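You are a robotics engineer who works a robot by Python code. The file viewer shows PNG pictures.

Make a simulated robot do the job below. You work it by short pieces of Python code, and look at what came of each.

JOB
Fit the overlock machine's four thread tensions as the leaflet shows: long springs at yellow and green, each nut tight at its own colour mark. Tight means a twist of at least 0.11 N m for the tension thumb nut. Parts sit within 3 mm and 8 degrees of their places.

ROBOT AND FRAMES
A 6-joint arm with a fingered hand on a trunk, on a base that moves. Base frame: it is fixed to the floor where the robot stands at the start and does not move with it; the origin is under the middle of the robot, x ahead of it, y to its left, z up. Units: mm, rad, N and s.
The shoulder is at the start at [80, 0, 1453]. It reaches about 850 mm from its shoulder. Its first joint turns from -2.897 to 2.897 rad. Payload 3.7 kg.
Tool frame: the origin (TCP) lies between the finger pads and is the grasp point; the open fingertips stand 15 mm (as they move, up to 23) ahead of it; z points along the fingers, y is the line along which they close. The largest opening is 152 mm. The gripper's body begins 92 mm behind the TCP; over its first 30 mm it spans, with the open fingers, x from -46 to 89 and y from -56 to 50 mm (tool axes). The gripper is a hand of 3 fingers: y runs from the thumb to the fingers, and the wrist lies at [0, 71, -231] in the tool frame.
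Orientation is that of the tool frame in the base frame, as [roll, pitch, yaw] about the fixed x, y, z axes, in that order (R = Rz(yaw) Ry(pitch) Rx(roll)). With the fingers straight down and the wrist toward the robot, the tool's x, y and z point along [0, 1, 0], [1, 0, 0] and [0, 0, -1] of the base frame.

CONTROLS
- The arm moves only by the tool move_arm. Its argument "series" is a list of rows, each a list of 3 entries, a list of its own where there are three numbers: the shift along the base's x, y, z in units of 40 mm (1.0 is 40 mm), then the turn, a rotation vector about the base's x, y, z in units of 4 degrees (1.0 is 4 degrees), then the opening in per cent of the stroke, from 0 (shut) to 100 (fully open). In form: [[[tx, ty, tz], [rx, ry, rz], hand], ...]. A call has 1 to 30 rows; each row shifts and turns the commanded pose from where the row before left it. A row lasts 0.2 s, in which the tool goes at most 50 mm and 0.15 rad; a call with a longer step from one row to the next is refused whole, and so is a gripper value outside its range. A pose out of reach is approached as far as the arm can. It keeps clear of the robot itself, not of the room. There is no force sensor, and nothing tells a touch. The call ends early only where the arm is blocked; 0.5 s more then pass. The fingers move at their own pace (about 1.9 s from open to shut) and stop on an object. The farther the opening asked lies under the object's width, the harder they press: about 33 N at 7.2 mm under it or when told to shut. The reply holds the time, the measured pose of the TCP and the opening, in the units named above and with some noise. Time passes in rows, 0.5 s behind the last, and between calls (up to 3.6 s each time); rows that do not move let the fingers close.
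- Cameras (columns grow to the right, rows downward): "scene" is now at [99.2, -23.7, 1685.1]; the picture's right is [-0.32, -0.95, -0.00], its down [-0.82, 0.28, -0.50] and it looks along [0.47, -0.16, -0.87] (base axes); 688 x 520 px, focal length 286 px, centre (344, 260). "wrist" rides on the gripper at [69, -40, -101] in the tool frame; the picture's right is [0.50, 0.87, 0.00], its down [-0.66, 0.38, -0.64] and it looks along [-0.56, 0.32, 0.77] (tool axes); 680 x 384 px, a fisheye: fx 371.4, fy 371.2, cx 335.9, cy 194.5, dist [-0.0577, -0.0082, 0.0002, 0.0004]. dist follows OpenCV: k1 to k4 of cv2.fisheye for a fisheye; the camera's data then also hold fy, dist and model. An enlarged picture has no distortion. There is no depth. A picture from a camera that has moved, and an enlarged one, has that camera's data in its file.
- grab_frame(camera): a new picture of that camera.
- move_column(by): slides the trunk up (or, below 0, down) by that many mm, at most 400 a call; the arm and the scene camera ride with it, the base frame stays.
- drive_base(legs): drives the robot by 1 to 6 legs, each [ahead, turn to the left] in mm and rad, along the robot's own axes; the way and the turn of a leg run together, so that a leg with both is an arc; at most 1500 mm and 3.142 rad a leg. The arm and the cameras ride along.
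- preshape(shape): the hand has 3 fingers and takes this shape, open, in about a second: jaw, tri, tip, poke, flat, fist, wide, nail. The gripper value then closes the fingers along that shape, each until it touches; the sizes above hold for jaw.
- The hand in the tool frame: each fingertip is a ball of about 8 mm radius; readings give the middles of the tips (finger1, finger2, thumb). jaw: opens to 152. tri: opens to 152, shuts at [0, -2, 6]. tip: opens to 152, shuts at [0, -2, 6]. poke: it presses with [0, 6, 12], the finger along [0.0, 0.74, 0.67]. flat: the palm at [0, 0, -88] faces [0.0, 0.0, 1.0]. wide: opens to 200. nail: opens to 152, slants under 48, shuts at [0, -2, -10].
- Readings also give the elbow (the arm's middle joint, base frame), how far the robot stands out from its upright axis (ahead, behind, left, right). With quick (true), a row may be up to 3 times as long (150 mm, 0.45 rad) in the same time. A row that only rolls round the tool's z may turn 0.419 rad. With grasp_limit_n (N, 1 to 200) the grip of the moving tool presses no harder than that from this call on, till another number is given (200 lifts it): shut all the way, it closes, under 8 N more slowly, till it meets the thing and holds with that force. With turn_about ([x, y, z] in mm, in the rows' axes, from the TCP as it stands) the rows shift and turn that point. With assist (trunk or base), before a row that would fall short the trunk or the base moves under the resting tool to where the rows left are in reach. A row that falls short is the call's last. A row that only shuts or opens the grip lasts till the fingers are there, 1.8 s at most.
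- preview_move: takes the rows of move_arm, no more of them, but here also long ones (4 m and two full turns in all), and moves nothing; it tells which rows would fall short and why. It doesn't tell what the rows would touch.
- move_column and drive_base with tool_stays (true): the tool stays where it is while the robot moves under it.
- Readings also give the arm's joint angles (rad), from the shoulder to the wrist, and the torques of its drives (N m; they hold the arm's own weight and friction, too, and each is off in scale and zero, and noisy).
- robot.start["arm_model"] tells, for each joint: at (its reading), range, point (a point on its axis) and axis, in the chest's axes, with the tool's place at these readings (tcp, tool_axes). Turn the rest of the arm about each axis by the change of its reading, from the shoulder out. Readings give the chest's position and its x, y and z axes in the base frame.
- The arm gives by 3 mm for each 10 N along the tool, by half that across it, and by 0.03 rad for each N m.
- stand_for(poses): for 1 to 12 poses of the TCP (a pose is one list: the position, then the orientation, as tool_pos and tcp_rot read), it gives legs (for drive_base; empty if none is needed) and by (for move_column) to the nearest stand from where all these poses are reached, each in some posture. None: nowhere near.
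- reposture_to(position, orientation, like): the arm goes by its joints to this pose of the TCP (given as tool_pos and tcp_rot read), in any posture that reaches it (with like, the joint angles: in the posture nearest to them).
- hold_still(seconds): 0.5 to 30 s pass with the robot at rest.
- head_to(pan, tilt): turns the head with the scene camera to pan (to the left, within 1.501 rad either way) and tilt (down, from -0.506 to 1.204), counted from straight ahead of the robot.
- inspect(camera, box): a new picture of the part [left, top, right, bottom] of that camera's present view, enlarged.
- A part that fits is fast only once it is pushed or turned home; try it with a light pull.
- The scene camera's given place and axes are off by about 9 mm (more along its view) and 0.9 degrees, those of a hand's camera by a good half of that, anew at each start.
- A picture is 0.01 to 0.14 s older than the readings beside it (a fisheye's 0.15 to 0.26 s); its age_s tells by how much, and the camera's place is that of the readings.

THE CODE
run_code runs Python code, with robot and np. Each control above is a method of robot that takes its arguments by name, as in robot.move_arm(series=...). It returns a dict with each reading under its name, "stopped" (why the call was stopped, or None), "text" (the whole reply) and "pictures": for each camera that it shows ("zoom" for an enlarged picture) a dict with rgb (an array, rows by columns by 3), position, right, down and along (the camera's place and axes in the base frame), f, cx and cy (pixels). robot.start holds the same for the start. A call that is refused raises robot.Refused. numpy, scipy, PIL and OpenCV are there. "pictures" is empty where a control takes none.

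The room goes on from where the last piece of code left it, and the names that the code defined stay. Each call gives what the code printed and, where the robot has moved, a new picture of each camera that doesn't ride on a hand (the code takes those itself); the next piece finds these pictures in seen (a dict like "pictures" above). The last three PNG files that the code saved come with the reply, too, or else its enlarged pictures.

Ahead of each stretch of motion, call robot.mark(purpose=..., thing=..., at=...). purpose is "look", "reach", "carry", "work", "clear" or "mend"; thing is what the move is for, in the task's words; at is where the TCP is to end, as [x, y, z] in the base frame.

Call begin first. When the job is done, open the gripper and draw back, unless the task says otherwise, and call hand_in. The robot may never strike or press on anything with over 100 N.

Request:
begin()

```text
The code runs in /workdir/runs/start0.
time_s: 0.0
tool_pos: [413.1, -435.4, 1097.8]
tcp_rot: [3.141, -0.001, 1.57]
gripper_width: 151.8
shape: jaw
fingertips: [[72.2, 41.9, 6.2], [-73.3, 42.2, 5.7], [0.3, -84.0, 6.1]]
joint angles: [0.824, 1.216, 0.0, 0.34, -0.548, -2.011, -0.944]
joint torques: [1.23, 18.52, 1.97, 5.6, -0.46, -0.24, 0.32]
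elbow: [306.1, -242.3, 1369.7]
trunk travel left (down, up): [-813.0, 27.0]
robot x, y, heading: [-1.7, -0.2, 0.0]
stands out: [545.0, 268.0, 304.0, 521.0]
chest position: [0.7, 0.1, 1451.7]
chest axes: [[1.0, 0.0, 0.0], [0.0, 1.0, 0.0002], [0.0, -0.0002, 1.0]]
head pan, tilt: [-0.326, 1.047]
at 0 s; pictures: scene
```

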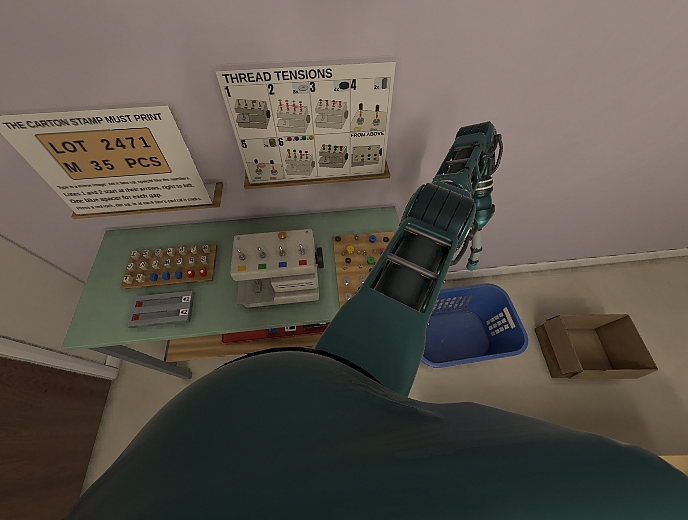

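```python
from PIL import Image
import numpy as np
print(robot.start.keys())
print(robot.start['arm_model'])
def save(p,name):
    Image.fromarray(np.asarray(p['rgb']).astype(np.uint8)).save(name)
r=robot.inspect(camera='scene',box=[210,55,400,195]); save(r['pictures']['zoom'],'a.png'); print(r['text'])
print({k:v for k,v in r['pictures']['zoom'].items() if k!='rgb'}, r['pictures']['zoom']['rgb'].shape)
r=robot.inspect(camera='scene',box=[220,215,400,325]); save(r['pictures']['zoom'],'b.png')
r=robot.grab_frame(camera='wrist'); save(r['pictures']['wrist'],'c.png')
print({k:v for k,v in r['pictures']['wrist'].items() if k!='rgb'})
```

```text
dict_keys(['stopped', 'text', 'time_s', 'tool_pos', 'tcp_rot', 'gripper_width', 'shape', 'fingertips', 'joint angles', 'joint torques', 'elbow', 'trunk travel left (down, up)', 'robot x, y, heading', 'stands out', 'chest position', 'chest axes', 'head pan, tilt', 'pictures', 'arm_model'])
{'at': [0.82327, 1.21597, 0.0, 0.33964, -0.54786, -2.0101, -0.9444], 'range': [[-2.86234, 2.86234], [-1.15192, 2.16421], [0.0, 0.0], [0.03491, 2.56563], [-2.86234, 2.86234], [-2.00713, 0.95993], [-3.00197, 3.00197]], 'point': [[80.0, 0.3, 98.3], [80.0, 0.2, 0.1], [145.2, -70.2, -35.5], [305.8, -243.4, -85.6], [362.4, -304.4, -121.9], [483.4, -434.9, -124.6], [438.4, -434.9, -178.2]], 'axis': [[0.0, -0.0002, -1.0], [-0.7334, -0.6798, 0.0001], [0.0, 0.0, 0.0], [-0.7334, -0.6798, 0.0001], [0.6798, -0.7333, -0.0151], [-0.6207, -0.5861, 0.5208], [-0.6427, -0.0001, -0.7661]], 'slides': [False, False, False, False, False, False, False], 'tcp': [412.7, -435.0, -355.2], 'tool_axes': [[0.0001, 1.0, -0.0002], [1.0, -0.0001, 0.0001], [0.0001, -0.0002, -1.0]]}
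3.62 times; it has an f, cx and cy of its own
{'position': array([  99.2,  -23.7, 1685.1]), 'right': array([-3.214e-01, -9.469e-01, -1.000e-04]), 'down': array([-0.8203,  0.2785, -0.4995]), 'along': array([ 0.473 , -0.1604, -0.8663]), 'f': 1036.3, 'cx': 485.2, 'cy': 748.8, 'age_s': 0.097} (520, 688, 3)
{'position': array([ 373.9, -367.1, 1198.3]), 'right': array([8.655e-01, 5.010e-01, 2.000e-04]), 'down': array([ 0.3837, -0.663 ,  0.6428]), 'along': array([ 0.3222, -0.5562, -0.7661]), 'f': 371.4, 'cx': 335.9, 'cy': 194.5, 'fy': 371.2, 'dist': array([-0.0577, -0.0082,  0.0002,  0.0004]), 'model': 'fisheye', 'age_s': 0.211}
at 0 s; pictures: a.png, b.png, c.png
```

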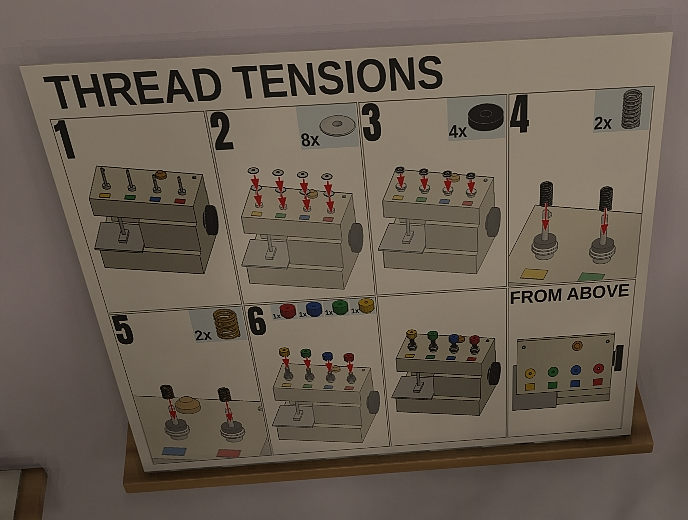

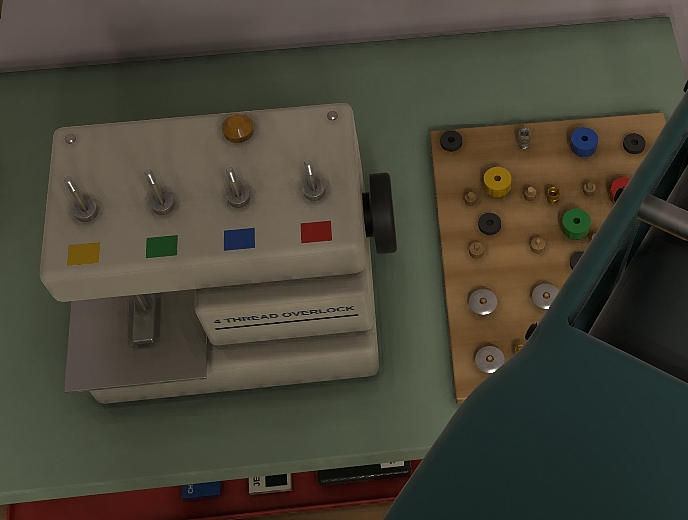

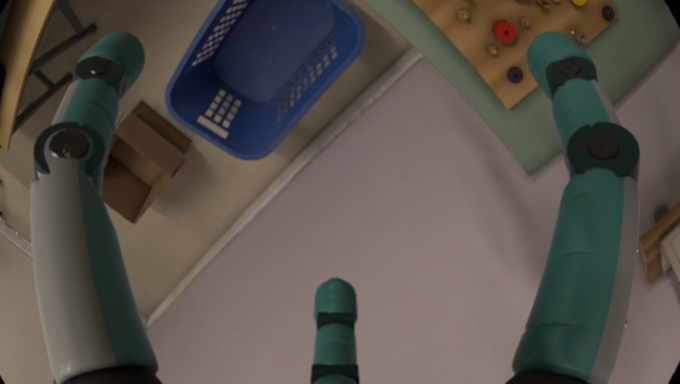

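```python
for n,b in zip('abc',[[220,75,325,135],[300,70,400,135],[230,125,330,190]]):
    r=robot.inspect(camera='scene',box=b); save(r['pictures']['zoom'],n+'.png'); print(r['text'])
```

```text
6.55 times; it has an f, cx and cy of its own
6.88 times; it has an f, cx and cy of its own
6.88 times; it has an f, cx and cy of its own
at 0 s; pictures: a.png, b.png, c.png
```

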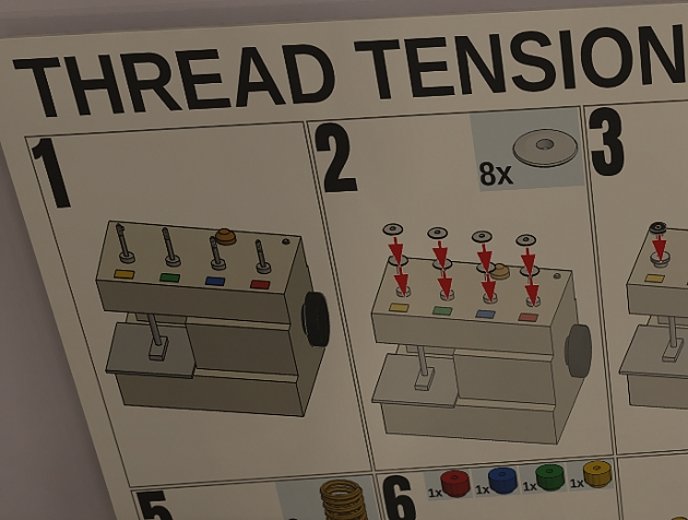

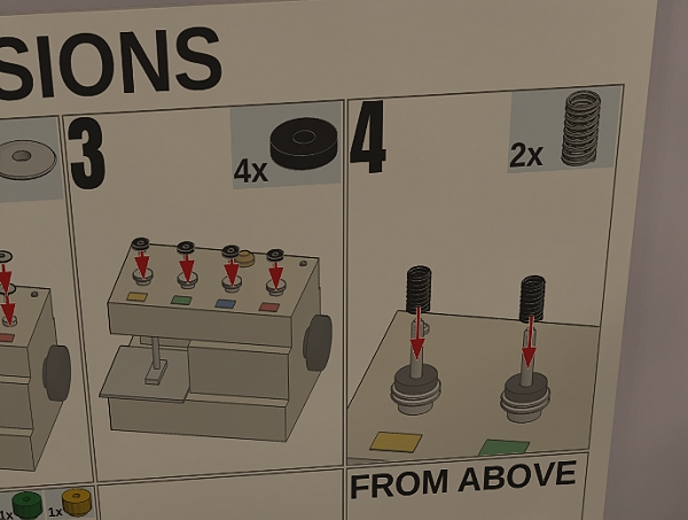

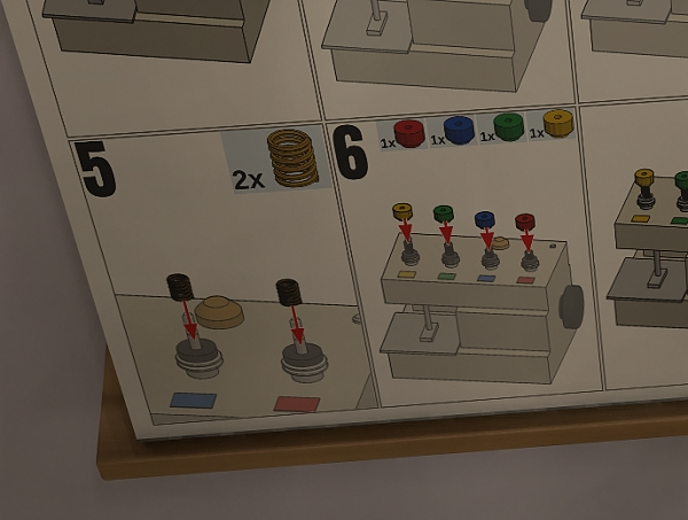

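```python
for n,b in zip('abc',[[305,125,395,190],[230,225,325,285],[325,225,400,320]]):
    r=robot.inspect(camera='scene',box=b); save(r['pictures']['zoom'],n+'.png'); print(r['text'])
```

```text
7.64 times; it has an f, cx and cy of its own
7.24 times; it has an f, cx and cy of its own
5.47 times; it has an f, cx and cy of its own
at 0 s; pictures: a.png, b.png, c.png
```

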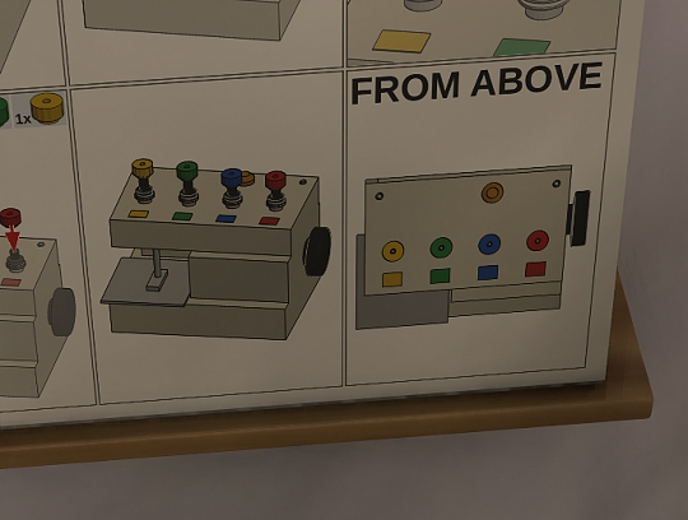

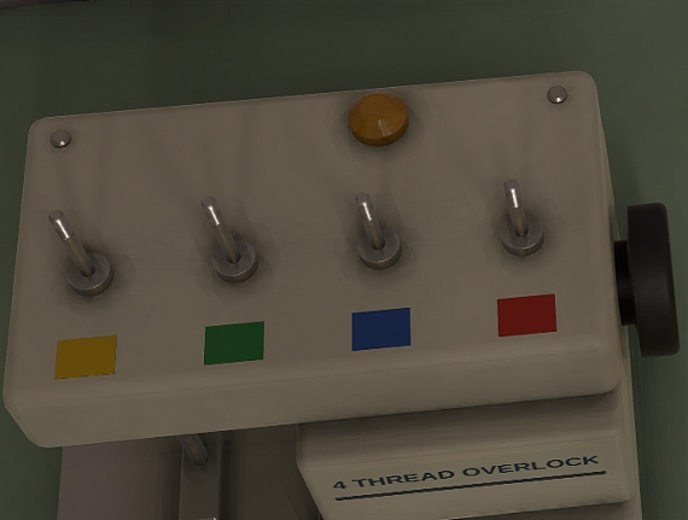

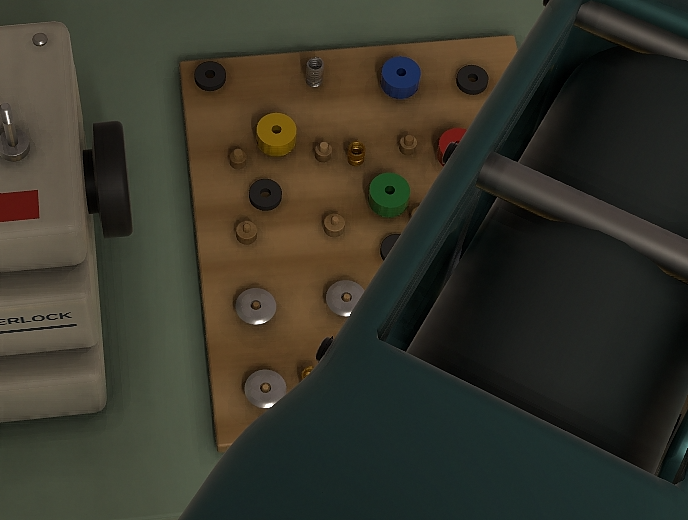

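```python
r=robot.inspect(camera='scene',box=[330,230,390,275]); save(r['pictures']['zoom'],'a.png'); print(r['text'])
r=robot.inspect(camera='scene',box=[330,265,390,310]); save(r['pictures']['zoom'],'b.png'); print(r['text'])
r=robot.inspect(camera='wrist',box=[410,0,630,125]); save(r['pictures']['zoom'],'c.png'); print(r['text'])
print({k:v for k,v in r['pictures']['zoom'].items() if k!='rgb'}, r['pictures']['zoom']['rgb'].shape)
```

```text
11.47 times; it has an f, cx and cy of its own
11.47 times; it has an f, cx and cy of its own
1.59 times; it has an f, cx and cy of its own
{'position': array([ 373.9, -367.1, 1198.3]), 'right': array([8.655e-01, 5.010e-01, 2.000e-04]), 'down': array([ 0.3837, -0.663 ,  0.6428]), 'along': array([ 0.3222, -0.5562, -0.7661]), 'f': 592.0, 'cx': -121.8, 'cy': 662.3, 'age_s': 0.211} (680, 680, 3)
at 0 s; pictures: a.png, b.png, c.png
```

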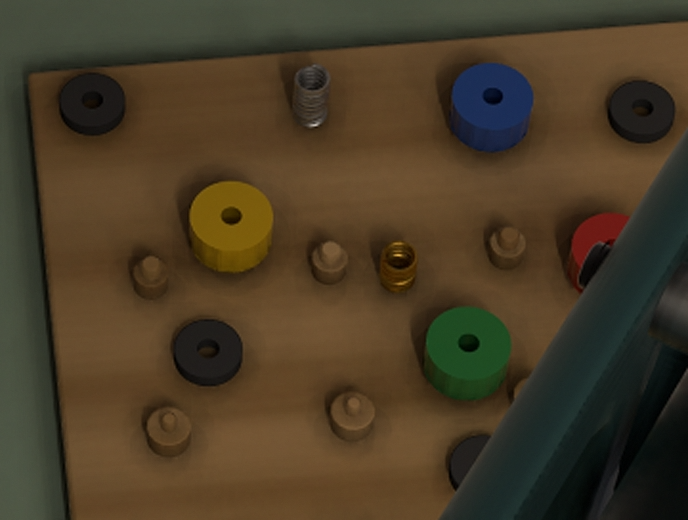

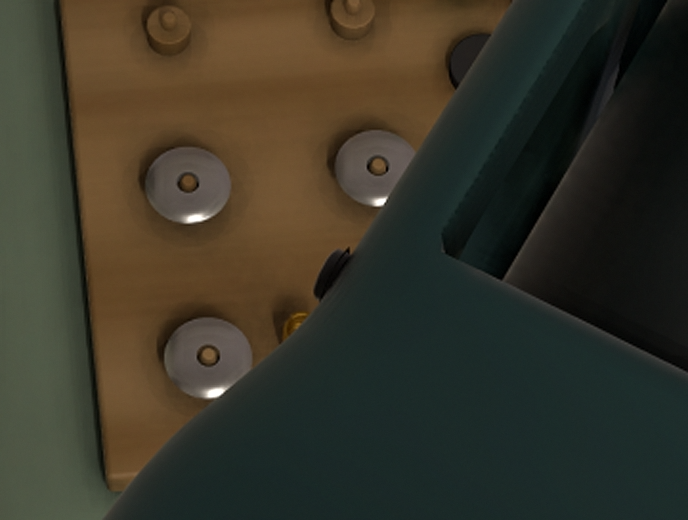

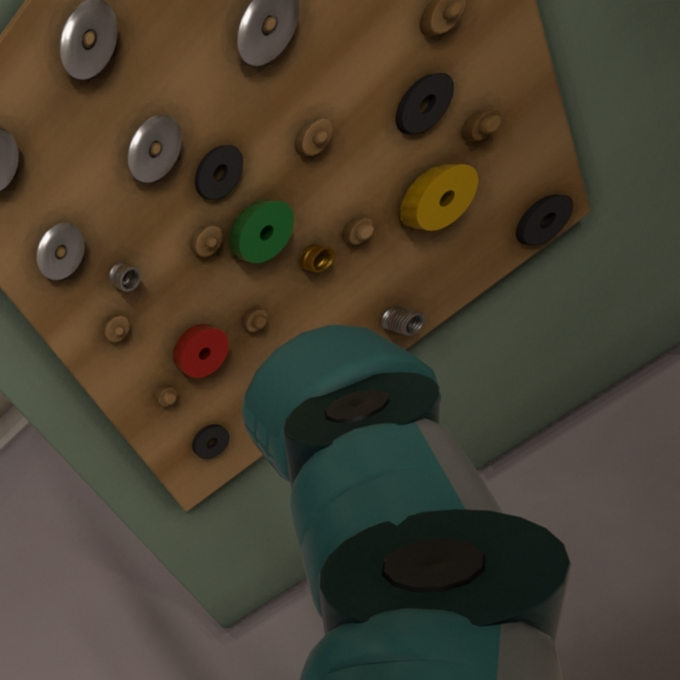

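```python
import cv2, pickle
from scipy.spatial.transform import Rotation as Rot
np.set_printoptions(precision=2,suppress=True,linewidth=150)
def ray(p,u,v):
    if p.get('model')=='fisheye':
        K=np.array([[p['f'],0,p['cx']],[0,p['fy'],p['cy']],[0,0,1.]])
        x,y=cv2.fisheye.undistortPoints(np.array([[[u,v]]],float),K,np.array(p['dist'],float))[0,0]
    else:
        x=(u-p['cx'])/p['f']; y=(v-p['cy'])/p['f']
    d=np.array(p['right'])*x+np.array(p['down'])*y+np.array(p['along'])
    return np.array(p['position'],float), d/np.linalg.norm(d)
def onz(p,u,v,z):
    o,d=ray(p,u,v); return o+d*(z-o[2])/d[2]
def proj(p,X):
    X=np.atleast_2d(X)-np.array(p['position'])
    c=np.stack([X@np.array(p['right']),X@np.array(p['down']),X@np.array(p['along'])],1)
    if p.get('model')=='fisheye':
        K=np.array([[p['f'],0,p['cx']],[0,p['fy'],p['cy']],[0,0,1.]])
        return cv2.fisheye.distortPoints((c[:,:2]/c[:,2:]).reshape(-1,1,2),K,np.array(p['dist'],float)).reshape(-1,2).squeeze()
    return (c[:,:2]/c[:,2:]*p['f']+[p['cx'],p['cy']]).squeeze()
def tri(rays):
    A=np.zeros((3,3));b=np.zeros(3)
    for o,d in rays:
        M=np.eye(3)-np.outer(d,d);A+=M;b+=M@o
    X=np.linalg.solve(A,b)
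    return X,[float(np.linalg.norm(np.cross(X-o,d))) for o,d in rays]
def zoom(cam,box,name=None):
    p=robot.inspect(camera=cam,box=[float(b) for b in box])['pictures']['zoom']
    if name: save(p,name)
    return p
S0a=zoom('scene',[330,230,390,275]);S0b=zoom('scene',[330,265,390,310]);W0=zoom('wrist',[410,0,630,125])
S0m=zoom('scene',[230,225,325,285]); S0=robot.grab_frame(camera='scene')['pictures']['scene']
for n,(p,a,b) in dict(y=(S0a,(231,215),(447,199)),g=(S0a,(468,343),(266,233)),w1=(S0a,(92,100),(549,220)),w2=(S0a,(208,349),(427,104)),w3=(S0a,(641,107),(211,442)),c=(S0a,(29,72),(591,210)),d=(S0b,(377,165),(269,24)),peg=(S0a,(353,403),(321,134))).items():
    print(n,*tri([ray(p,*a),ray(W0,*b)]))
```

```text
y [ 633.08 -227.21  796.92] [9.022127143492273, 9.022127143492476]
g [ 569.17 -283.5   785.92] [8.245917049174784, 8.245917049174771]
w1 [ 694.74 -201.21  790.12] [9.575743326655878, 9.575743326655951]
w2 [ 596.5  -206.09  780.75] [8.297099343145856, 8.29709934314583]
w3 [ 641.72 -376.91  776.84] [9.664219711336157, 9.664219711336258]
c [ 714.26 -185.56  785.66] [8.847549505915445, 8.847549505915405]
d [ 505.16 -228.54  779.55] [6.25036436226495, 6.250364362264853]
peg [ 560.21 -241.51  783.77] [7.040338501976641, 7.040338501976527]
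at 0 s; pictures: 015_zoom.png, 016_zoom.png, 017_zoom.png
```

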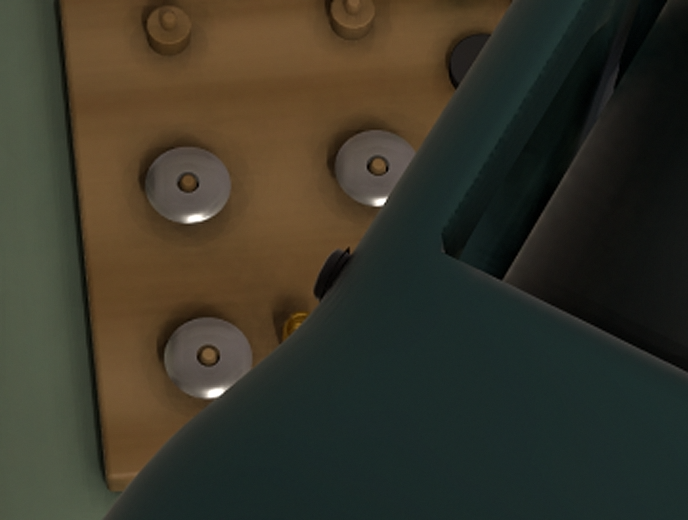

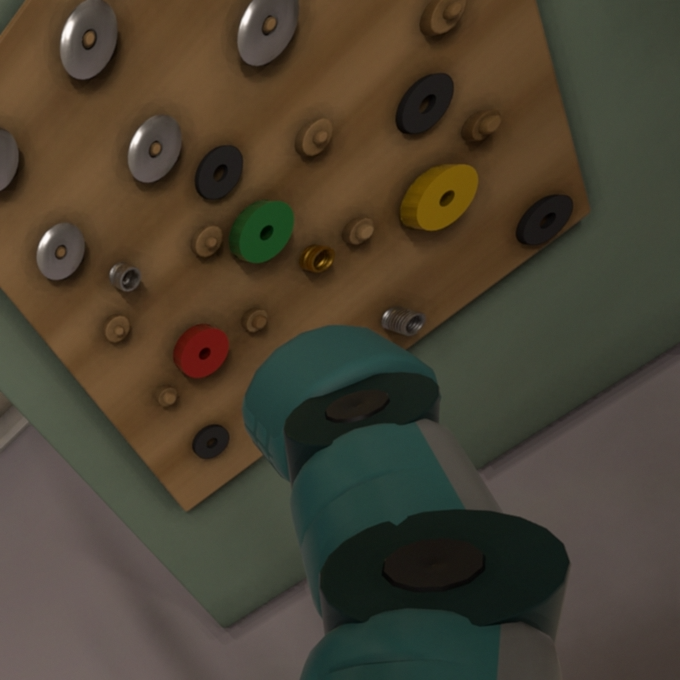

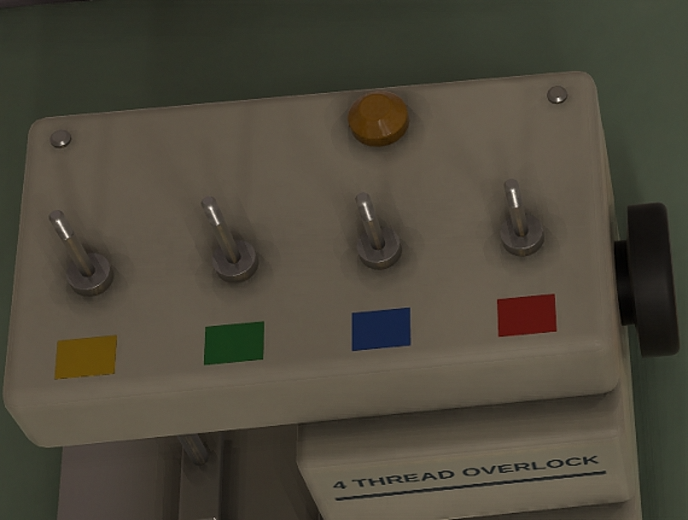

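```python
for n,(u,v) in dict(FL=(63,347),BL=(107,229),BR=(396,206),F1=(200,335),F2=(330,322),shelfFL=(166,361),wallfloor=(560,267),wf2=(680,253)).items():
    print(n,onz(S0,u,v,760),onz(S0,u,v,0))
for z in (900,930,960):
    print(z,[onz(S0m,u,v,z) for u,v in [(90,277),(235,262),(378,248),(522,236)]])
print([onz(S0,u,v,775) for u,v in [(333,236),(339,306),(393,232)]])
am=robot.start['arm_model']
AT=np.array(am['at']);PT=np.array(am['point']);AX=np.array(am['axis']);RG=np.array(am['range'])
T0=np.array(am['tcp']);R0=np.array(am['tool_axes']).T
def fk(q,pts=False):
    R=np.eye(3);t=np.zeros(3);P=[]
    for i in range(7):
        P.append(R@PT[i]+t)
        if i==2: continue
        Ri=Rot.from_rotvec(AX[i]/np.linalg.norm(AX[i])*(q[i]-AT[i])).as_matrix()
        t=t+R@(PT[i]-Ri@PT[i]);R=R@Ri
    if pts: return R@T0+t,R@R0,np.array(P)
    return R@T0+t,R@R0
print(fk(np.zeros(7),True))
print(robot.start['text'])
```

```text
FL [589.18 752.29 760.  ] [ 991.71 1389.8     0.  ]
BL [1042.4   652.43  760.  ] [1817.26 1207.9     0.  ]
BR [ 781.43 -485.    760.  ] [1341.91 -863.97    0.  ]
F1 [488.62 337.2  760.  ] [808.54 633.7    0.  ]
F2 [394.45 -74.72 760.  ] [ 637.01 -116.64    0.  ]
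shelfFL [439.43 443.77 760.  ] [718.94 827.81   0.  ]
wallfloor [ 320.71 -937.89  760.  ] [  502.68 -1688.92     0.  ]
wf2 [  224.54 -1408.72   760.  ] [  327.52 -2546.57     0.  ]
900 [array([641.05, 134.02, 900.  ]), array([628.18,  72.22, 900.  ]), array([614.99,  10.85, 900.  ]), array([600.53, -51.15, 900.  ])]
930 [array([620.34, 127.99, 930.  ]), array([607.97,  68.55, 930.  ]), array([595.28,   9.53, 930.  ]), array([581.37, -50.1 , 930.  ])]
960 [array([599.64, 121.96, 960.  ]), array([587.76,  64.89, 960.  ]), array([575.57,   8.21, 960.  ]), array([562.22, -49.06, 960.  ])]
[array([ 710.94, -186.38,  775.  ]), array([ 432.61, -118.98,  775.  ]), array([ 653.9 , -413.11,  775.  ])]
(array([ 174.04,    0.09, -824.98]), array([[ 0.  ,  0.77,  0.64],
       [ 1.  , -0.  , -0.  ],
       [-0.  ,  0.64, -0.77]]), array([[  80.  ,    0.3 ,   98.3 ],
       [  80.06,    0.23,    0.1 ],
       [  80.  ,    0.17, -102.25],
       [ 115.05,    0.18, -341.14],
       [  80.  ,    0.21, -424.89],
       [  79.99,    0.22, -602.88],
       [  79.97,    0.19, -672.86]]))
time_s: 0.0
tool_pos: [413.1, -435.4, 1097.8]
tcp_rot: [3.141, -0.001, 1.57]
gripper_width: 151.8
shape: jaw
fingertips: [[72.2, 41.9, 6.2], [-73.3, 42.2, 5.7], [0.3, -84.0, 6.1]]
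joint angles: [0.824, 1.216, 0.0, 0.34, -0.548, -2.011, -0.944]
joint torques: [1.23, 18.52, 1.97, 5.6, -0.46, -0.24, 0.32]
elbow: [306.1, -242.3, 1369.7]
trunk travel left (down, up): [-813.0, 27.0]
robot x, y, heading: [-1.7, -0.2, 0.0]
stands out: [545.0, 268.0, 304.0, 521.0]
chest position: [0.7, 0.1, 1451.7]
chest axes: [[1.0, 0.0, 0.0], [0.0, 1.0, 0.0002], [0.0, -0.0002, 1.0]]
head pan, tilt: [-0.326, 1.047]
at 0 s; pictures: none, as the robot has not moved
```

```python
from scipy.optimize import least_squares
TH=np.arctan2(-(589.18-394.45),752.29+74.72); print('table heading',TH)
def tb(X):
    X=np.array(X,float); return np.array([X[0]*np.cos(TH)+X[1]*np.sin(TH),-X[0]*np.sin(TH)+X[1]*np.cos(TH),X[2]])
def bt(X):
    return np.array([X[0]*np.cos(TH)-X[1]*np.sin(TH),X[0]*np.sin(TH)+X[1]*np.cos(TH),X[2]])
for uv in [(280,305),(318,299),(246,309)]: print('bottom',tb(onz(S0,*uv,760)))
for z in (880,900,920,940,960): print(z,tb(onz(S0m,320,400,z)),tb(onz(S0m,620,370,z)),tb(onz(S0m,595,72,z)),'wheel',tb(onz(S0m,678,280,z-40)))
print('foot',tb(onz(S0,190,376,0)))
def Rdown(psi):
    y=np.array([np.cos(psi),np.sin(psi),0]);z=np.array([0,0,-1.]);return np.stack([np.cross(y,z),y,z],1)
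FREE=[0,1,3,4,5,6]
def ik(p,R,q0,bounded=True):
    def f(x):
        q=np.zeros(7);q[FREE]=x;pp,RR=fk(q)
        return np.r_[pp-p,200*Rot.from_matrix(RR@R.T).as_rotvec()]
    x0=np.clip(np.array(q0)[FREE],RG[FREE,0]+1e-3,RG[FREE,1]-1e-3)
    s=least_squares(f,x0,bounds=(RG[FREE,0],RG[FREE,1]) if bounded else (-np.inf,np.inf),xtol=1e-6,ftol=1e-6,max_nfev=40)
    q=np.zeros(7);q[FREE]=s.x
    return q,np.linalg.norm(s.fun)
# analytic feasibility (elbow-down branch)
L1=np.hypot(35,341.2);L2=np.hypot(35,261.7);O1=np.arctan2(35,341.2);O2=np.arctan2(35,261.7)
WT=R0.T@(PT[5]-T0);print('wrist in tool',WT)
def aik(p,R):
    w=p+R@WT-np.array([80,0.2,0.1]);az=np.arctan2(w[1],w[0]);h=np.hypot(w[0],w[1]);D=np.linalg.norm(w)
    if D>L1+L2-0.5: return None
    a=np.arctan2(h,-w[2]);b1=np.arccos((L1**2+D**2-L2**2)/(2*L1*D));b2=np.arccos((L2**2+D**2-L1**2)/(2*L2*D))
    return az,a,b1,b2
print(aik(T0,R0), AT)
```

```text
table heading -0.2312503912560588
bottom [477.02 183.67 760.  ]
bottom [486.52  53.16 760.  ]
bottom [473.62 298.38 760.  ]
880 [533.19 179.65 880.  ] [535.44  48.82 880.  ] [697.81  53.23 880.  ] wheel [602.49  21.73 840.  ]
900 [522.48 175.18 900.  ] [524.68  47.6  900.  ] [683.   51.9 900. ] wheel [590.64  21.21 860.  ]
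920 [511.77 170.71 920.  ] [513.91  46.38 920.  ] [668.2   50.57 920.  ] wheel [578.8   20.69 880.  ]
940 [501.05 166.24 940.  ] [503.14  45.16 940.  ] [653.4   49.24 940.  ] wheel [566.95  20.16 900.  ]
960 [490.34 161.77 960.  ] [492.37  43.94 960.  ] [638.6   47.91 960.  ] wheel [555.11  19.64 920.  ]
foot [416.14 822.02   0.  ]
wrist in tool [   0.06   70.72 -230.59]
(np.float64(-0.8231857808927059), np.float64(1.3636424839088612), np.float64(0.04289567597663486), np.float64(0.05573574131810008)) [ 0.82  1.22  0.    0.34 -0.55 -2.01 -0.94]
at 0 s; pictures: none, as the robot has not moved
```

```python
RT0=fk(np.zeros(7))[1]
def aik(p,R):
    w=p+R@WT-np.array([80,0.2,0.1]);az=np.arctan2(w[1],w[0]);h=np.hypot(w[0],w[1]);D=np.linalg.norm(w)
    if D>L1+L2-0.5: return None
    a=np.arctan2(h,-w[2]);b1=np.arccos((L1**2+D**2-L2**2)/(2*L1*D));b2=np.arccos((L2**2+D**2-L1**2)/(2*L2*D))
    q1=-az;q2=a-b1-O1;q4=a+b2+O2-q2
    Ra=Rot.from_euler('ZY',[-q1,-(q2+q4)]).as_matrix()
    e=Rot.from_matrix(Ra.T@R@RT0.T).as_euler('ZYZ')
    return np.array([q1,q2,0,q4,-e[0],-e[1],-e[2]])
print(aik(T0,R0),AT)
def margin(q):
    if q is None: return -9
    m=np.minimum(q-RG[:,0],RG[:,1]-q)[FREE]; return min(m.min(),q[3]-0.45)
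def ranges(p,mg=0.05):
    ok=[margin(aik(p,Rdown(np.radians(a))))>mg for a in range(0,360,5)]
    out=[];s=None
    for i,o in enumerate(ok+[False]):
        if o and s is None:s=i*5
        if not o and s is not None: out.append((s,i*5-5));s=None
    return out
# table frame: depth, left, z ; robot facing the table
tg={'bFL':(715,-45,780),'bFR':(715,-235,780),'bNL':(480,-45,785),'bNR':(480,-235,785),'bNLhi':(480,-45,900),'redlo':(560,82,960),'redhi':(560,82,1030),'yello':(560,260,960),'yelhi':(560,260,1030)}
for bx,by in [(40,0),(80,0),(80,-40)]:
  for cz in (1250,1320,1390):
    print('base',bx,by,'chest',cz)
    print('  ',{k:ranges(np.array(v,float)-[bx,by,cz]) for k,v in tg.items()})
```

```text
[ 0.82  1.22  0.    0.33 -0.55 -2.01 -0.94] [ 0.82  1.22  0.    0.34 -0.55 -2.01 -0.94]
base 40 0 chest 1250
   {'bFL': [(130, 165), (185, 220)], 'bFR': [], 'bNL': [(95, 160), (185, 250)], 'bNR': [(60, 135), (160, 235)], 'bNLhi': [(140, 155), (190, 205)], 'redlo': [(160, 170), (210, 220)], 'redhi': [], 'yello': [(150, 195), (225, 270)], 'yelhi': [(180, 190), (230, 240)]}
base 40 0 chest 1320
   {'bFL': [], 'bFR': [], 'bNL': [(75, 160), (185, 270)], 'bNR': [(35, 135), (160, 260)], 'bNLhi': [(105, 160), (185, 240)], 'redlo': [(125, 175), (205, 255)], 'redhi': [(160, 170), (210, 220)], 'yello': [(130, 195), (225, 290)], 'yelhi': [(150, 195), (225, 270)]}
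base 40 0 chest 1390
   {'bFL': [], 'bFR': [], 'bNL': [(45, 165), (180, 300)], 'bNR': [(30, 140), (155, 265)], 'bNLhi': [(90, 160), (185, 260)], 'redlo': [(110, 175), (205, 275)], 'redhi': [(125, 175), (205, 255)], 'yello': [(110, 200), (225, 315)], 'yelhi': [(130, 195), (225, 290)]}
base 80 0 chest 1250
   {'bFL': [(95, 165), (185, 255)], 'bFR': [(120, 145), (165, 195)], 'bNL': [(100, 160), (185, 245)], 'bNR': [(60, 130), (155, 225)], 'bNLhi': [(155, 155), (190, 190)], 'redlo': [], 'redhi': [], 'yello': [(165, 195), (230, 260)], 'yelhi': []}
base 80 0 chest 1320
   {'bFL': [(125, 165), (185, 225)], 'bFR': [], 'bNL': [(80, 160), (185, 265)], 'bNR': [(40, 135), (155, 250)], 'bNLhi': [(110, 160), (185, 230)], 'redlo': [(140, 175), (210, 245)], 'redhi': [], 'yello': [(140, 200), (230, 285)], 'yelhi': [(165, 195), (230, 260)]}
base 80 0 chest 1390
   {'bFL': [], 'bFR': [], 'bNL': [(55, 165), (180, 290)], 'bNR': [(0, 135), (155, 355)], 'bNLhi': [(90, 160), (185, 255)], 'redlo': [(115, 180), (205, 265)], 'redhi': [(140, 175), (210, 245)], 'yello': [(125, 200), (225, 305)], 'yelhi': [(140, 200), (230, 285)]}
base 80 -40 chest 1250
   {'bFL': [(100, 170), (190, 260)], 'bFR': [(105, 150), (170, 215)], 'bNL': [(105, 165), (190, 255)], 'bNR': [(70, 135), (160, 230)], 'bNLhi': [(160, 160)], 'redlo': [], 'redhi': [], 'yello': [(160, 200), (235, 275)], 'yelhi': []}
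base 80 -40 chest 1320
   {'bFL': [(130, 170), (190, 230)], 'bFR': [], 'bNL': [(85, 170), (190, 270)], 'bNR': [(50, 140), (160, 250)], 'bNLhi': [(120, 165), (195, 240)], 'redlo': [(140, 180), (215, 255)], 'redhi': [], 'yello': [(140, 200), (230, 295)], 'yelhi': [(160, 200), (235, 275)]}
base 80 -40 chest 1390
   {'bFL': [], 'bFR': [], 'bNL': [(60, 170), (190, 295)], 'bNR': [(15, 140), (160, 285)], 'bNLhi': [(100, 165), (190, 260)], 'redlo': [(120, 185), (210, 275)], 'redhi': [(140, 180), (215, 255)], 'yello': [(120, 205), (230, 315)], 'yelhi': [(140, 200), (230, 295)]}
at 0 s; pictures: none, as the robot has not moved
```

```python
robot.mark(purpose='reach',thing='parts board and overlock machine',at=[372,-526,1098])
r=robot.drive_base(legs=[[70,-0.23]]); print(r['text'])
S1=robot.grab_frame(camera='scene')['pictures']['scene']
print({k:v for k,v in S1.items() if k!='rgb'})
c=proj(S1,bt([590,-135,775]));print(c)
S1b=zoom('scene',[c[0]-60,c[1]-48,c[0]+60,c[1]+48],'a.png')
c=proj(S1,bt([570,170,950]));print(c)
S1m=zoom('scene',[c[0]-60,c[1]-45,c[0]+60,c[1]+45],'b.png')
```

```text
time_s: 1.7
tool_pos: [373.2, -526.0, 1096.0]
tcp_rot: [-3.139, 0.0, 1.343]
gripper_width: 151.8
shape: jaw
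fingertips: [[72.2, 41.9, 6.2], [-73.3, 42.2, 5.7], [0.3, -84.0, 6.1]]
joint angles: [0.824, 1.208, 0.0, 0.358, -0.55, -2.019, -0.951]
joint torques: [1.35, 19.0, 1.94, 5.42, -0.47, -0.22, 0.35]
elbow: [312.4, -315.0, 1359.5]
trunk travel left (down, up): [-813.0, 27.0]
robot x, y, heading: [73.6, -8.3, -0.229]
stands out: [546.0, 268.0, 304.0, 521.0]
chest position: [71.3, -9.4, 1453.7]
chest axes: [[0.9739, -0.2268, -0.0012], [0.2268, 0.9739, 0.0009], [0.001, -0.0011, 1.0]]
head pan, tilt: [-0.328, 1.047]
{'position': array([ 162.7,  -55. , 1684.9]), 'right': array([-0.53, -0.85, -0.  ]), 'down': array([-0.74,  0.46, -0.5 ]), 'along': array([ 0.42, -0.26, -0.87]), 'f': 286.2, 'cx': 344.0, 'cy': 260.0, 'age_s': 0.108}
[338.08 281.74]
[234.87 292.37]
at 2 s; pictures: scene, a.png, b.png
```

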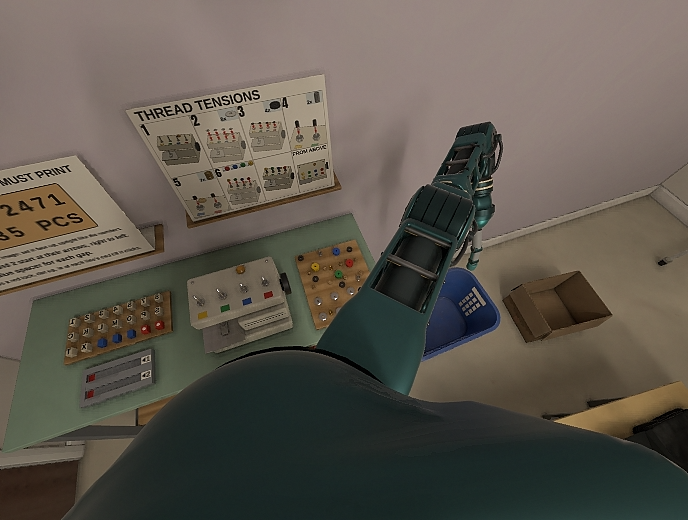

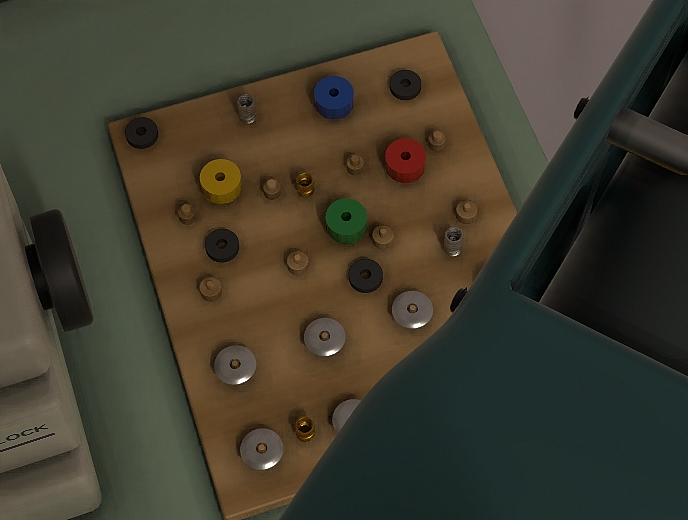

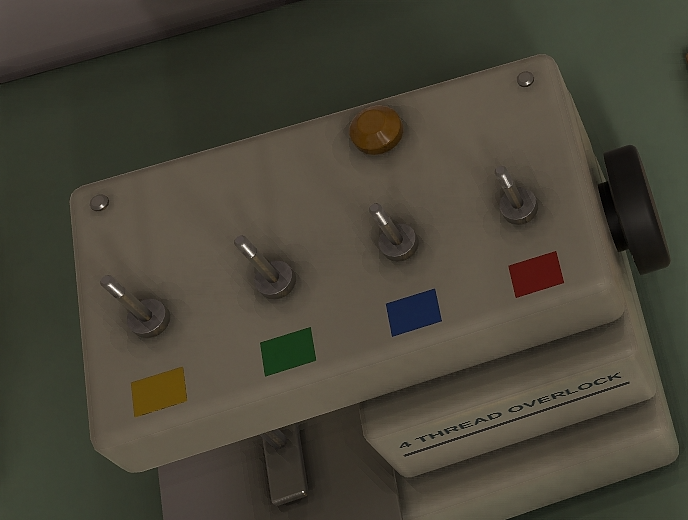

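```python
rs=[robot.grab_frame(camera='wrist') for i in range(5)]
print(rs[0].keys()); print(rs[0]['text'])
for r in rs: print(r.get('tool_pos'),r.get('tcp_rot'),r.get('joint angles'),r['pictures']['wrist']['position'],r['pictures']['wrist']['along']*1000)
W1=rs[-1]['pictures']['wrist']; save(W1,'a.png')
for a,b in [((56,214),(106,281)),((208,202),(240,241)),((362,198),(376,208)),((512,184),(501,173)),((61,138),(99,202)),((557,95),(526,78)),((86,357),(159,391)),((527,315),(537,274))]:
    X,e=tri([ray(S0m,*a),ray(S1m,*b)]);print(tb(X),e)
for a,b in [((231,215),(220,177)),((468,343),(346,216)),((92,100),(141,131)),((641,107),(405,83))]:
    X,e=tri([ray(S0a,*a),ray(S1b,*b)]);print(tb(X),e)
```

```text
dict_keys(['stopped', 'text', 'taken', 'pictures'])
taken
None None None [ 351.3 -450.4 1196.7] [ 187.1 -614.5 -766.4]
None None None [ 351.3 -450.4 1196.7] [ 187.1 -614.5 -766.4]
None None None [ 351.3 -450.4 1196.7] [ 187.1 -614.5 -766.4]
None None None [ 351.3 -450.4 1196.7] [ 187.1 -614.5 -766.4]
None None None [ 351.3 -450.4 1196.7] [ 187.1 -614.5 -766.4]
[588.77 274.45 959.86] [1.7788540642835051, 1.7788540642835942]
[595.75 215.24 949.21] [1.7708574292839945, 1.7708574292839496]
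[601.3  153.44 934.11] [1.4126651317849508, 1.412665131784848]
[589.7   87.09 953.18] [1.692045816568675, 1.692045816568687]
[670.96 298.88 899.38] [2.083819822050512, 2.083819822050548]
[685.29  73.05 882.08] [1.576442854470146, 1.5764428544702689]
[556.45 279.3  895.71] [1.893880916421021, 1.893880916421082]
[559.34  88.68 894.64] [1.5407052304066453, 1.5407052304066375]
[692.42 -79.28 742.37] [1.8128072239314974, 1.8128072239315596]
[ 642.64 -154.49  728.6 ] [1.7423556354586975, 1.742355635458595]
[759.72 -37.14 719.27] [1.9559397833339196, 1.9559397833340597]
[ 738.39 -231.11  718.26] [1.6920553922683443, 1.692055392268558]
at 2 s; pictures: a.png
```

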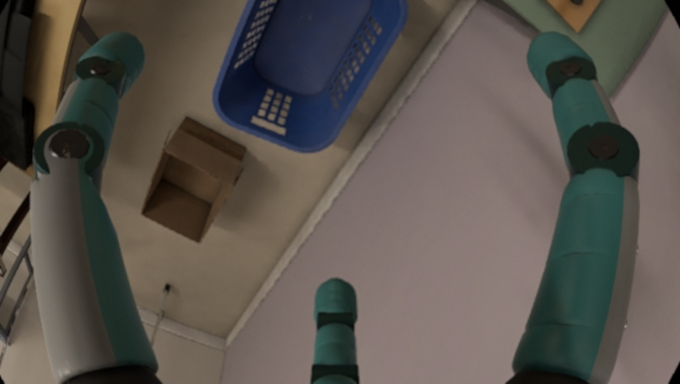

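```python
from scipy.spatial.transform import Slerp
LAST={}
def upd(r):
    global LAST
    LAST=r; return r
def Rm(r): return Rot.from_euler('xyz',r['tcp_rot']).as_matrix()
def Rt(psi_deg): return Rdown(np.radians(psi_deg)+TH)
CMD={'p':np.array([373.2,-526.0,1096.0]),'R':Rot.from_euler('xyz',[-3.139,0,1.343]).as_matrix(),'h':100.}
CH={'p':np.array([71.3,-9.4,1453.7]),'R':np.array([[0.9739,-0.2268,-0.0012],[0.2268,0.9739,0.0009],[0.001,-0.0011,1.0]]).T}
def qof(p,R,dz=0): return aik(CH['R'].T@(p-CH['p']-[0,0,dz]),CH['R'].T@R)
def plan(wps,v=42.,w=0.135,ease=True,nmin=1):
    # wps: list of (p_base,R,hand%) ; returns poses along a smooth path
    P=[CMD['p']]+[np.array(x[0],float) for x in wps];Rs=[CMD['R']]+[x[1] for x in wps];H=[CMD['h']]+[x[2] for x in wps]
    d=[max(np.linalg.norm(P[i+1]-P[i])/v,Rot.from_matrix(Rs[i+1]@Rs[i].T).magnitude()/w,1e-3) for i in range(len(wps))]
    s=np.r_[0,np.cumsum(d)];L=s[-1]
    n=max(nmin,int(np.ceil(L+(1.0 if ease and L>1.2 else 0))))
    wt=np.ones(n)
    if ease and n>=3: wt[0]=wt[-1]=0.5
    t=np.minimum(np.cumsum(wt)/wt.sum()*L,L)
    sl=Slerp(s,Rot.from_matrix(np.array(Rs)))
    P=np.array(P)
    return [(np.array([np.interp(x,s,P[:,k]) for k in range(3)]),sl(x).as_matrix(),float(np.interp(x,s,H))) for x in t]
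def torows(poses):
    p,R=CMD['p'],CMD['R'];rows=[]
    for pp,RR,h in poses:
        rows.append([[float(x) for x in (pp-p)/40],[float(x) for x in Rot.from_matrix(RR@R.T).as_rotvec()/np.radians(4)],float(np.clip(h,0,100))]);p,R=pp,RR
    return rows
def check(poses): return [round(float(margin(qof(p,R))),2) for p,R,h in poses]
def run(poses,verbose=True,**kw):
    r=robot.move_arm(series=torows(poses),**kw);upd(r)
    CMD['p'],CMD['R'],CMD['h']=poses[-1]
    CH['p']=np.array(r['chest position']);CH['R']=np.array(r['chest axes']).T
    e=np.array(r['tool_pos'])-CMD['p'];er=Rot.from_matrix(Rm(r)@CMD['R'].T).as_rotvec()
    if verbose or r['stopped']: print('t',r['time_s'],'tcp(table)',tb(r['tool_pos']),'err',e,'mrad',er*1000,'w',r['gripper_width'],'chest',CH['p'],'stopped',r['stopped'])
    return r
ps=plan([(bt([495,-400,1070]),Rt(45),80),(bt([510,-330,1020]),Rt(105),50)])
print(len(ps),check(ps))
print(robot.preview_move(series=torows(ps))['text'])
```

```text
15 [-0.04, -0.04, -0.01, 0.02, 0.07, 0.12, 0.17, 0.22, 0.27, 0.33, 0.38, 0.43, 0.48, 0.48, 0.43]
would fall short: row 2 (row 2: joint 5 at its end (1 is at the shoulder); short by 7.0 mm and 0.14 rad; another posture of the arm reaches the last pose; with assist the robot looks for a place from which the rows are in reach)
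fingertips at the last pose, as now bent (base frame): [[346.0, -397.0, 1016.0], [492.0, -393.0, 1016.0], [423.0, -521.0, 1016.0]]
at 2 s; pictures: scene
```

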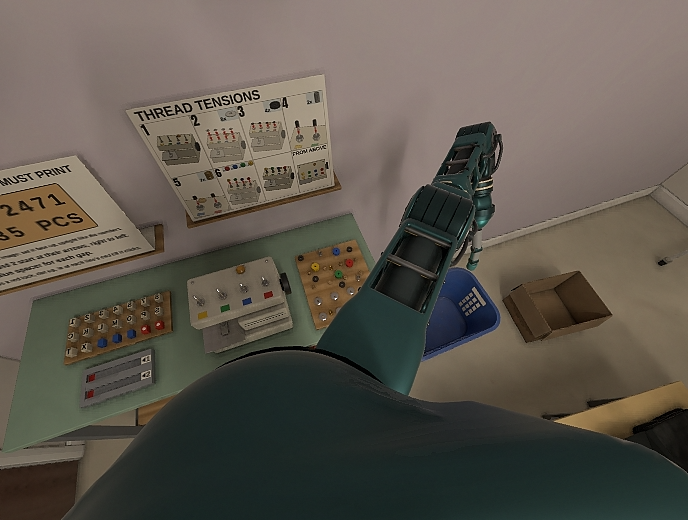

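```python
ps=plan([(bt([492,-415,1055]),Rt(20),90),(bt([505,-385,1030]),Rt(60),70),(bt([510,-330,1010]),Rt(105),50)])
print(len(ps),check(ps))
pv=robot.preview_move(series=torows(ps))['text'];print(pv)
if 'would fall short' not in pv:
    robot.mark(purpose='reach',thing='tension disc',at=[float(x) for x in ps[-1][0]])
    r=run(ps);print(r['text'])
    W2=robot.grab_frame(camera='wrist')['pictures']['wrist'];save(W2,'a.png');R2=r
```

```text
15 [-0.01, 0.02, 0.08, 0.11, 0.15, 0.19, 0.24, 0.3, 0.35, 0.39, 0.44, 0.48, 0.53, 0.5, 0.44]
every row is in reach
fingertips at the last pose, as now bent (base frame): [[347.0, -397.0, 1005.0], [492.0, -393.0, 1005.0], [423.0, -521.0, 1005.0]]
t 5.2 tcp(table) [ 509.32 -328.82 1010.4 ] err [-0.39  1.3   0.4 ] mrad [2.39 6.08 5.04] w 71.0 chest [  70.4   -8.4 1453.6] stopped None
time_s: 5.2
tool_pos: [420.4, -436.8, 1010.4]
tcp_rot: [3.139, -0.006, -3.106]
gripper_width: 71.0
shape: jaw
fingertips: [[35.8, 20.7, 6.7], [-35.5, 21.1, 5.9], [0.4, -44.9, 6.4]]
joint angles: [0.668, 0.463, 0.0, 1.545, -0.4, -1.429, -2.567]
joint torques: [0.98, 13.21, 1.98, 6.69, -0.47, 0.71, 0.28]
elbow: [263.4, -168.6, 1161.3]
joints allow a turn about the tool's z of: [1.222, -0.349]
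trunk travel left (down, up): [-813.0, 27.0]
robot x, y, heading: [73.6, -8.3, -0.229]
stands out: [501.0, 268.0, 304.0, 419.0]
chest position: [70.4, -8.4, 1453.6]
chest axes: [[0.9739, -0.227, 0.0], [0.227, 0.9739, 0.0003], [-0.0001, -0.0003, 1.0]]
head pan, tilt: [-0.328, 1.047]
at 5 s; pictures: scene, a.png
```

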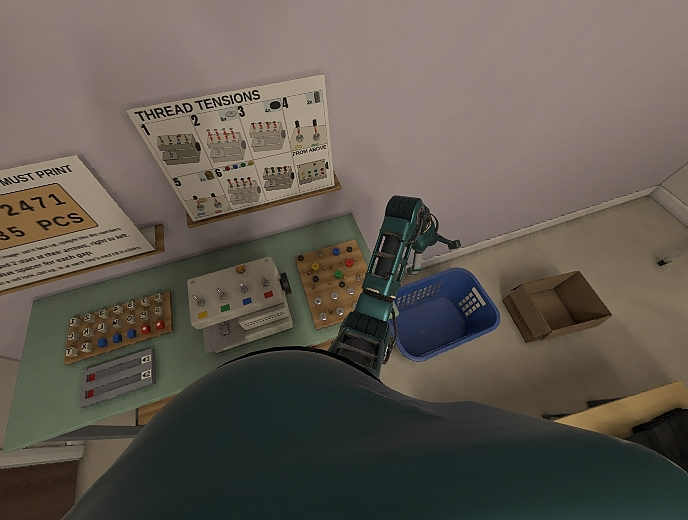

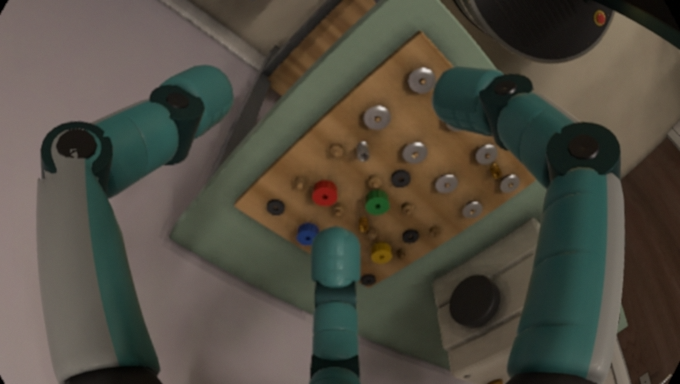

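```python
c=proj(S1,bt([590,-135,775]))
S2b=zoom('scene',[c[0]-60,c[1]-44,c[0]+60,c[1]+52],'a.png')
W2a=zoom('wrist',[225,20,545,300],'b.png')
W2f=zoom('wrist',[140,30,540,330])
im=W2f['rgb'].copy()
def tips_base(r): return np.array(r['tool_pos'])+np.array(r['fingertips'])@Rm(r).T
for X in tips_base(R2):
    u=proj(W2f,X);d=(X-W2f['position'])@W2f['along'];cv2.circle(im,tuple(int(a) for a in u),int(8*W2f['f']/d),(255,255,0),1)
Image.fromarray(im).save('c.png')
print(W2a['f'],W2a['rgb'].shape)
```

```text
633.7 (680, 680, 3)
at 5 s; pictures: a.png, b.png, c.png
```

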